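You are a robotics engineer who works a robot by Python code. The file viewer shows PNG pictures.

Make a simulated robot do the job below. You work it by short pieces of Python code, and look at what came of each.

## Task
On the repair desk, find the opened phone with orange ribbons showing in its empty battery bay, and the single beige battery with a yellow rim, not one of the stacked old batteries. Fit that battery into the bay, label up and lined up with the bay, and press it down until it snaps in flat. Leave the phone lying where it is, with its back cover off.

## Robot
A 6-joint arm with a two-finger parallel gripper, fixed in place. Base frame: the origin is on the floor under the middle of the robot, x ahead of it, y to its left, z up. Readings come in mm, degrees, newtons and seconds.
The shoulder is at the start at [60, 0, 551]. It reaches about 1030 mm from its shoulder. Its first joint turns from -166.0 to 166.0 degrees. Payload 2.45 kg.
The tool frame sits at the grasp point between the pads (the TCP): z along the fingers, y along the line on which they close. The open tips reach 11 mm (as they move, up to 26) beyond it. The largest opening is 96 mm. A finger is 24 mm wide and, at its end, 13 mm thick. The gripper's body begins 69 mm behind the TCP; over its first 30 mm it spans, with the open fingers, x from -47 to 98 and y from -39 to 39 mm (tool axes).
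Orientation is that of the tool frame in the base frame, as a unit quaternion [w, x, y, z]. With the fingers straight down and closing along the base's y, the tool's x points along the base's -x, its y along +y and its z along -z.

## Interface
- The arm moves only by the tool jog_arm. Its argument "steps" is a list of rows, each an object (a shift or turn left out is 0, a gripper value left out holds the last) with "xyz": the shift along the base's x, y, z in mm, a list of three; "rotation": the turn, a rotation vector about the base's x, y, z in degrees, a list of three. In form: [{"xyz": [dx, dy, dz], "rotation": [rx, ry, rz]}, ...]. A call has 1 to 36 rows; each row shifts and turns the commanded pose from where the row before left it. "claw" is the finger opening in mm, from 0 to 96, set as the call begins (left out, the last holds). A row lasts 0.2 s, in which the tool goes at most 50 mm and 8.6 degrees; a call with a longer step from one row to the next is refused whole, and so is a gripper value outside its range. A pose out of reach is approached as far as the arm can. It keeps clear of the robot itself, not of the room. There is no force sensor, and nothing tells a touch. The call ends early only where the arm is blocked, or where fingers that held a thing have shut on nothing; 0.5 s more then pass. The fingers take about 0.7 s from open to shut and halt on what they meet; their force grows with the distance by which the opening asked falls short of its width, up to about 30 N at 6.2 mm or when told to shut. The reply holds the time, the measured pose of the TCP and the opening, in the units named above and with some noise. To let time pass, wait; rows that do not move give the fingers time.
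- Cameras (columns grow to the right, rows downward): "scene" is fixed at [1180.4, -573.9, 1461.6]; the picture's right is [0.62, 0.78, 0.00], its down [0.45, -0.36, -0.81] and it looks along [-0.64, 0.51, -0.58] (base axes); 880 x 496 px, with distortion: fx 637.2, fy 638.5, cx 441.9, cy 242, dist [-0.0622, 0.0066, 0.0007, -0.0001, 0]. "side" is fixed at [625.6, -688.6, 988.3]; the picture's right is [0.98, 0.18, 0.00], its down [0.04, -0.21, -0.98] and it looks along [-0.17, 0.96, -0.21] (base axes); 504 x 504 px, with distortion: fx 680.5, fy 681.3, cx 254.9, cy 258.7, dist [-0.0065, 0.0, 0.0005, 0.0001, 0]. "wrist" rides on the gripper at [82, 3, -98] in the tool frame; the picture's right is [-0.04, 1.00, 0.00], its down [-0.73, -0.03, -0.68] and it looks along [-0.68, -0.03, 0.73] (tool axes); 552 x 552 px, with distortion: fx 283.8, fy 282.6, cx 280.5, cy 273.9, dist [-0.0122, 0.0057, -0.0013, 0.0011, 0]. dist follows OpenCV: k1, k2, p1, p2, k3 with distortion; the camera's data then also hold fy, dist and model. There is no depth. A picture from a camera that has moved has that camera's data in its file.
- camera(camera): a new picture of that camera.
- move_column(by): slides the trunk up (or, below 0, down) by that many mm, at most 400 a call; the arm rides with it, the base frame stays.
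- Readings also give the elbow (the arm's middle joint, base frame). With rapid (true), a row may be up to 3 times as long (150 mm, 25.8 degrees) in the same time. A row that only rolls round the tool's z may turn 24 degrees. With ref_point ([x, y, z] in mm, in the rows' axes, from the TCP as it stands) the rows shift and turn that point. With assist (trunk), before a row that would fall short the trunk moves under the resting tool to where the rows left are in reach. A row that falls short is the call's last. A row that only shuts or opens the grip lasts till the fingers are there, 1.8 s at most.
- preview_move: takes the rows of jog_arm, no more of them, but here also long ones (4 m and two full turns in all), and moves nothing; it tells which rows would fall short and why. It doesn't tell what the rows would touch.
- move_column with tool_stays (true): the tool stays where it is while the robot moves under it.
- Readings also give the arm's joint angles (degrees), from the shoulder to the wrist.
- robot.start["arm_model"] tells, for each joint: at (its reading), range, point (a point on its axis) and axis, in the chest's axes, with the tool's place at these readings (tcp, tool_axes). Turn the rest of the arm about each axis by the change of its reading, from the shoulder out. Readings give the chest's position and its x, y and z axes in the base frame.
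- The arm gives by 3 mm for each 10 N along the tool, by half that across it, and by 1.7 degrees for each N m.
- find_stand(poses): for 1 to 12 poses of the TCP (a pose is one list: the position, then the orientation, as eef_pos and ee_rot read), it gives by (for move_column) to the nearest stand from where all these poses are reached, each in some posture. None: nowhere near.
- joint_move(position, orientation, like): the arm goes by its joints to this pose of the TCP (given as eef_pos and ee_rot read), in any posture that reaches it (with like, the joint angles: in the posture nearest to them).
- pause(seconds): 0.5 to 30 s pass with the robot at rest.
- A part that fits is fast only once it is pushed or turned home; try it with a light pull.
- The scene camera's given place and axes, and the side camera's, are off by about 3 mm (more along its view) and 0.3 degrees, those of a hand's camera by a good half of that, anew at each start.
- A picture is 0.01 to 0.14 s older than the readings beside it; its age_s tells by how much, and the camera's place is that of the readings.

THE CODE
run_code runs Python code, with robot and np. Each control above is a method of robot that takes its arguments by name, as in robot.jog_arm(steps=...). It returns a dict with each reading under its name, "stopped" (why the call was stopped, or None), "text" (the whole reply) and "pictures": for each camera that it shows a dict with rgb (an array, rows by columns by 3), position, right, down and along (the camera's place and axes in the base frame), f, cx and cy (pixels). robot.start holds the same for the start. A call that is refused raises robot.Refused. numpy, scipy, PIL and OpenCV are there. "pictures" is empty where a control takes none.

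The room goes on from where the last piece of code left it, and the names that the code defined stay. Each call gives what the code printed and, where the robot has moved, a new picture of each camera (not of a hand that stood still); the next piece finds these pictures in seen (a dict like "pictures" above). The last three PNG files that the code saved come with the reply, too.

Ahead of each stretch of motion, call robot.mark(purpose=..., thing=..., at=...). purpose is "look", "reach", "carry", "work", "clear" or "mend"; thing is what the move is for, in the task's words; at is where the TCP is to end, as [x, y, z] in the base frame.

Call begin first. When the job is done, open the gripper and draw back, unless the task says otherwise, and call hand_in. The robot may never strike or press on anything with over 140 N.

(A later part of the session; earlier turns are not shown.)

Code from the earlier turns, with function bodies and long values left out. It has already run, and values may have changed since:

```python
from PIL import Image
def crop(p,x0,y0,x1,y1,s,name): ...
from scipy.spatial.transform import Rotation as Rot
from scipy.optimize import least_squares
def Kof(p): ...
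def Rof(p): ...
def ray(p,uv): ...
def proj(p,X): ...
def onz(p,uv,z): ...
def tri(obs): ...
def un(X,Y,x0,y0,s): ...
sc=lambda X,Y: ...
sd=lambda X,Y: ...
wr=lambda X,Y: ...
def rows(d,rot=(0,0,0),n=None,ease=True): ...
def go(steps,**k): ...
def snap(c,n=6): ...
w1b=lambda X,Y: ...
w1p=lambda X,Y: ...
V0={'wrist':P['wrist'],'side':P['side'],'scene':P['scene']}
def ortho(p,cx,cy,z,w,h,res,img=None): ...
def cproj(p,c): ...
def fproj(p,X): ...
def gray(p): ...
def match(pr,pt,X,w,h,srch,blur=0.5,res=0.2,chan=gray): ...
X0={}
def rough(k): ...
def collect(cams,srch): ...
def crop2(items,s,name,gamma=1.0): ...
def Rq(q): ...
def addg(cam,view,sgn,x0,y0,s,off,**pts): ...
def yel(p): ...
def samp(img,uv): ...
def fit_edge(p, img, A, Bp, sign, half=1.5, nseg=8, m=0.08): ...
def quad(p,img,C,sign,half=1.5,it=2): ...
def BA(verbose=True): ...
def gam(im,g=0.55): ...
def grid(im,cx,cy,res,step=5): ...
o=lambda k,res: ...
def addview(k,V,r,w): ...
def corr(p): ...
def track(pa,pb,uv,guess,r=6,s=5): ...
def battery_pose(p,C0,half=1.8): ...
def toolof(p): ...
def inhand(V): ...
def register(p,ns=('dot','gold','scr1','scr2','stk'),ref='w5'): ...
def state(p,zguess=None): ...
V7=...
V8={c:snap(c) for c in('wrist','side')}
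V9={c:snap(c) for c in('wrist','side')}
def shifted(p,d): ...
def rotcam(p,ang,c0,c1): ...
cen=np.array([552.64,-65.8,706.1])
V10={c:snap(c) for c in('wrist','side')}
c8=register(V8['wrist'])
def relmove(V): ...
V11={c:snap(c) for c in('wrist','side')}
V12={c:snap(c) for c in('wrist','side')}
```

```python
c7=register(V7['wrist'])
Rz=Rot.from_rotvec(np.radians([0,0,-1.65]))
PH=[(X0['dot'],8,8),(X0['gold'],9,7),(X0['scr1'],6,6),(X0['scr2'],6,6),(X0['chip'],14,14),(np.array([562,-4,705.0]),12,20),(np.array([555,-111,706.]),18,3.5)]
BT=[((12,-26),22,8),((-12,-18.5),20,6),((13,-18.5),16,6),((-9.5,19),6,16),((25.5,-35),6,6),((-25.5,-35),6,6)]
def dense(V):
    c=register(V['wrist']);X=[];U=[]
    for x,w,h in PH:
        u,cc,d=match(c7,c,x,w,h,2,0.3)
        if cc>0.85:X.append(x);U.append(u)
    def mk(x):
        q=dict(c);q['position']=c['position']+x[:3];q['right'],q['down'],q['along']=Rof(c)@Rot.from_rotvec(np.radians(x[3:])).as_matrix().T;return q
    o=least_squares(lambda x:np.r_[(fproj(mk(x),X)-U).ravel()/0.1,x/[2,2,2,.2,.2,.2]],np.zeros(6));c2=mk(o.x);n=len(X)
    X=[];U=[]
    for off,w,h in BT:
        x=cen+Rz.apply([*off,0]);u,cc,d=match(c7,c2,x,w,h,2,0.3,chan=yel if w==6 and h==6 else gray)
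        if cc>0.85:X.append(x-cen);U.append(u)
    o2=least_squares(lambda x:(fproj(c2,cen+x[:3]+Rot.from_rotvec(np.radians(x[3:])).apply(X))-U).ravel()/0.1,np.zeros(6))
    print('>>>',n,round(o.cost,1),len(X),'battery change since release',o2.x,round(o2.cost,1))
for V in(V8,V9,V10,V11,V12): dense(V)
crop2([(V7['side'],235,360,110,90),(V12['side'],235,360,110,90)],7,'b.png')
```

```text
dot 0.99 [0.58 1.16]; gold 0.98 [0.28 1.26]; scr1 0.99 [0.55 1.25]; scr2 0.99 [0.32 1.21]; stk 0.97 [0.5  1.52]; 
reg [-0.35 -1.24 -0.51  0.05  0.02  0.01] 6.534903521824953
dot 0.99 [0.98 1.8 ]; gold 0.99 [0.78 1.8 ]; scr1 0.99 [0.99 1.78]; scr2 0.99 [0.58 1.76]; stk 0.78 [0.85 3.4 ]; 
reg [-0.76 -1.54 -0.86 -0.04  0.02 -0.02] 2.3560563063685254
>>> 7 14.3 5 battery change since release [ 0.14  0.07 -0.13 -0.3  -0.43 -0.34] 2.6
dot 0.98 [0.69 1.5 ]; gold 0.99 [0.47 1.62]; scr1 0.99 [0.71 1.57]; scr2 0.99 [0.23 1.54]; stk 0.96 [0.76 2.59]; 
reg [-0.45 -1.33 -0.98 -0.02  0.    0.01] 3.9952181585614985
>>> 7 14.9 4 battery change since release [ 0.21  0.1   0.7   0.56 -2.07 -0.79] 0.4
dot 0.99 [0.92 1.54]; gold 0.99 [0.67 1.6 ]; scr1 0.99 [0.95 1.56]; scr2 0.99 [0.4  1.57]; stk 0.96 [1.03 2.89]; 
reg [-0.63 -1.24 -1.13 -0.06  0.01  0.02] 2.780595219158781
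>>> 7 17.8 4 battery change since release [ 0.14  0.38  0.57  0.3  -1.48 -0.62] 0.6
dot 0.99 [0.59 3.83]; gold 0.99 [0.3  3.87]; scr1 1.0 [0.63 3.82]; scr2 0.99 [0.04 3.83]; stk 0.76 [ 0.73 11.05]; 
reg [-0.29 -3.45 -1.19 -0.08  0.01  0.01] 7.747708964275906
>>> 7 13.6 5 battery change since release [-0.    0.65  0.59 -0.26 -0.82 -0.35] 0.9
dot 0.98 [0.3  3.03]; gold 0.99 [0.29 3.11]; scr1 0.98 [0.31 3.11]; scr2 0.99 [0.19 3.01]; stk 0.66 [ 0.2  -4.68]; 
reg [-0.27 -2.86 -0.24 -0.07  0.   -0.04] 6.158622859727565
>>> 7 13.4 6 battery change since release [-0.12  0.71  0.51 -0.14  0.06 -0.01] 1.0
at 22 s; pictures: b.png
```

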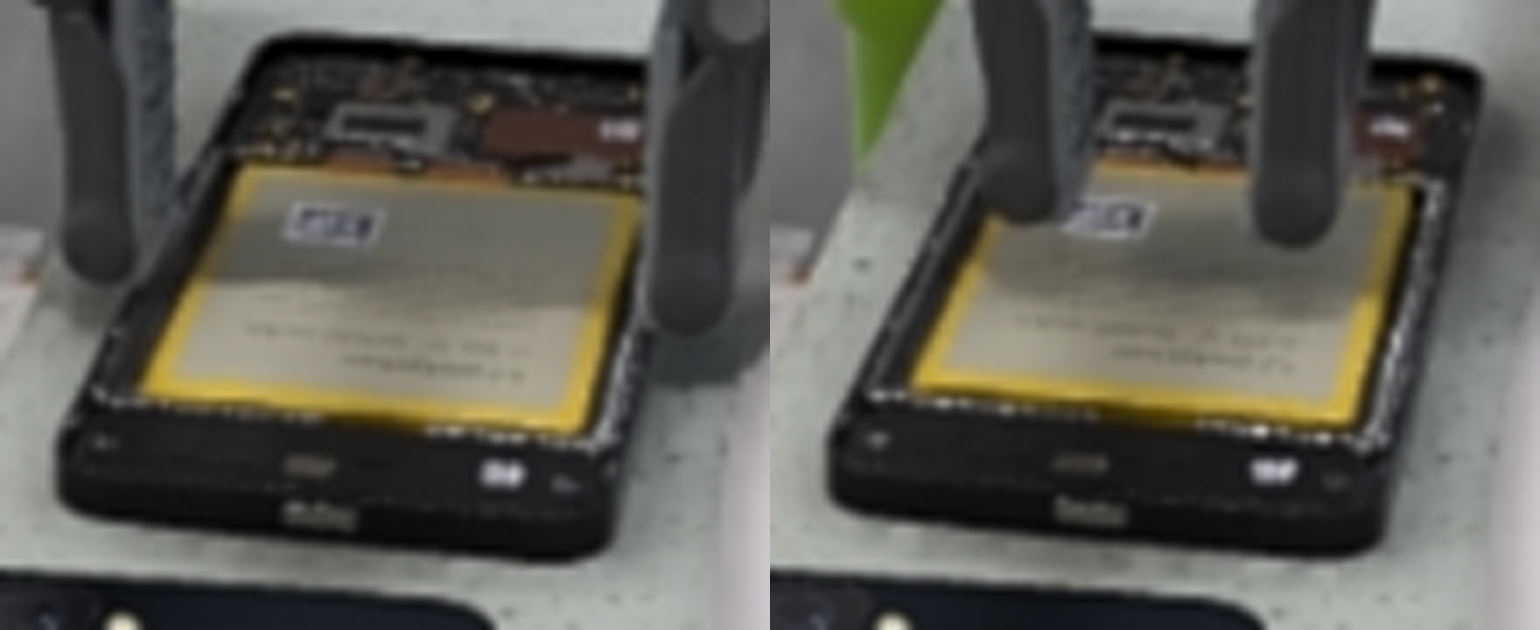

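```python
robot.mark(purpose='clear',thing='phone with the fitted battery',at=[530,-80,850])
r=go(rows([-22,-16,105],n=6),claw=96)
V13={c:snap(c) for c in('wrist','side','scene')}
c13,x13=state(V13['wrist'],706.5)
Image.fromarray(ortho(c13,552,-55,706.3,100,180,0.18)).save('a.png')
crop2([(V0['scene'],290,270,340,226),(V13['scene'],290,270,340,226)],2,'b.png')
```

```text
time: 23.6
eef_pos: [531.2, -79.7, 849.7]
ee_rot: [0.0, -0.698, 0.716, -0.001]
grip_width: 96.0
joint angles: [9.5, 9.7, 0.0, 68.5, -0.1, 101.7, -98.1]
elbow: [166.2, -18.8, 955.3]
joints allow a turn about the tool's z of: [270.0, -70.0]
trunk travel left (down, up): [-86.0, 64.0]
chest position: [-0.6, 0.3, 551.1]
chest axes: [[1.0, 0.0, -0.0001], [0.0, 1.0, -0.0001], [0.0001, 0.0001, 1.0]]
cam [ 524.9 -161.   949. ] [0. 0. 0.] [0. 0. 0.]
dot 0.97 [0.52 2.16]; gold 0.96 [0.74 2.11]; scr1 0.96 [0.5  2.25]; scr2 0.96 [0.47 2.04]; stk 0.97 [0.4  2.32]; 
reg [-0.5  -1.76  0.01 -0.08  0.02 -0.09] 5.006633100821743
tool [530.19 -81.09 850.45]
label [552.62 -65.76 706.2   -0.07   0.    -1.42] 0.17 [-16.21 -21.66 144.27]
at 24 s; pictures: scene, wrist, side, a.png, b.png
```

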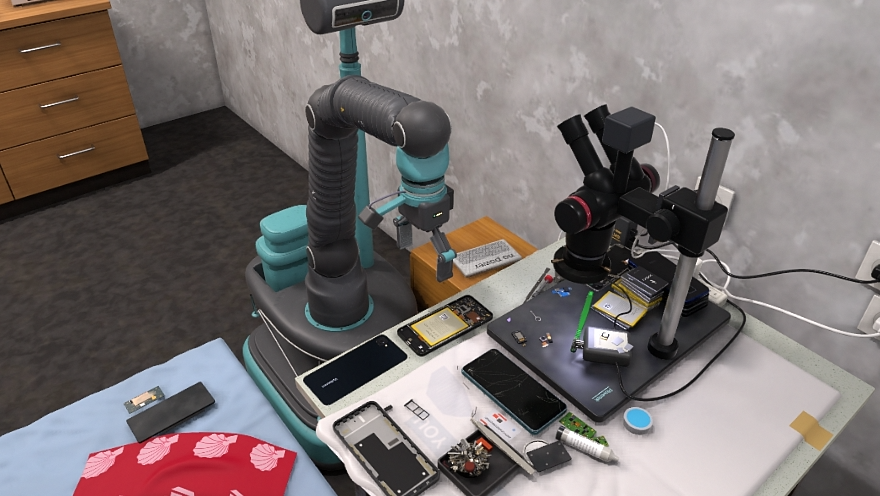

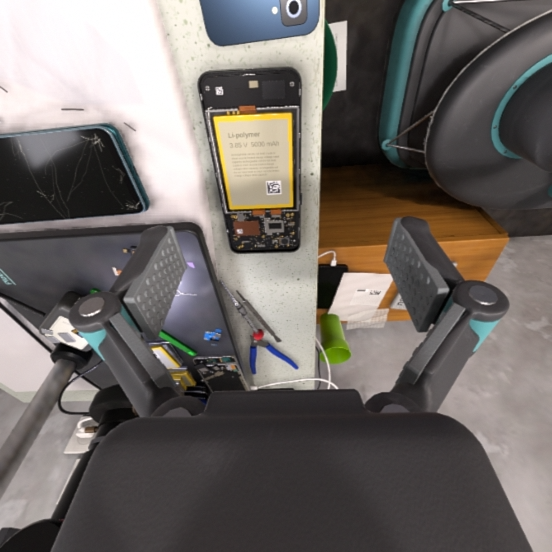

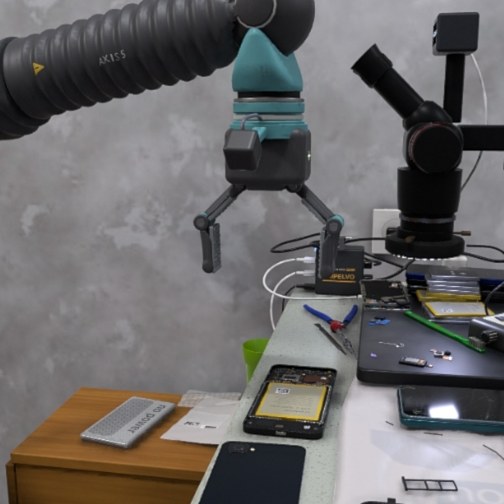

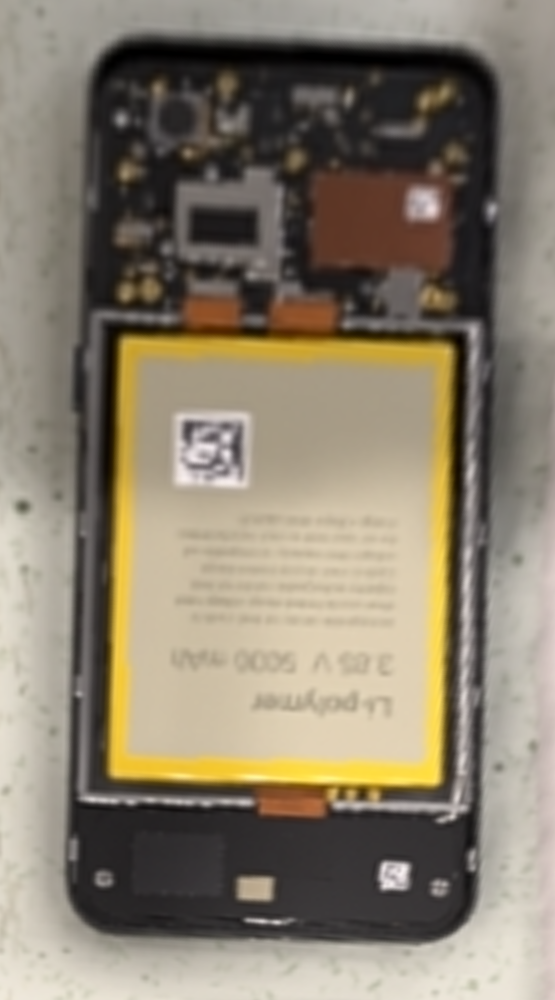

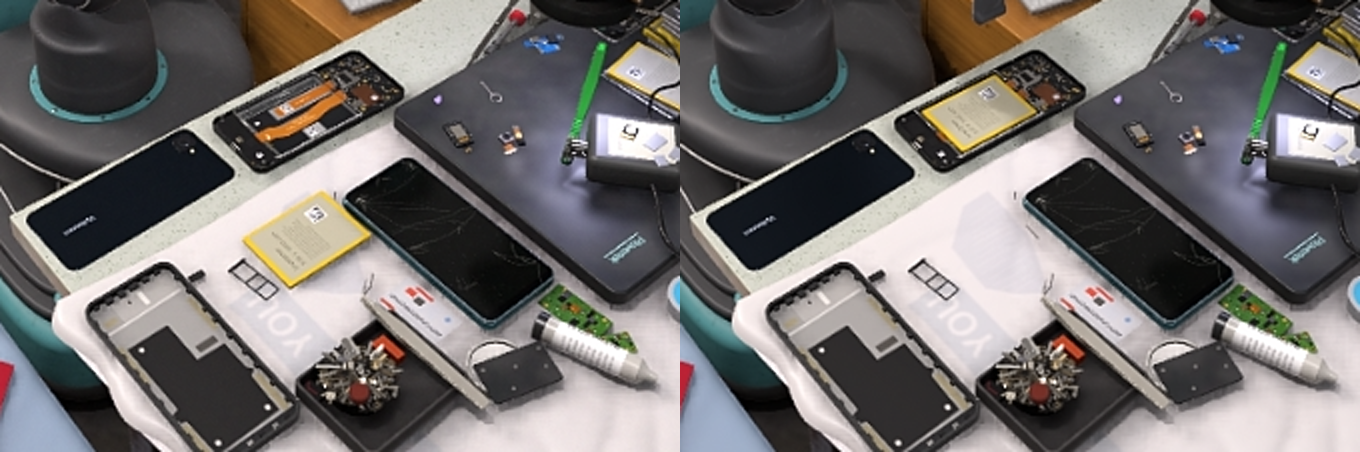

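Request:
hand_in()

```text
Handed in.
```

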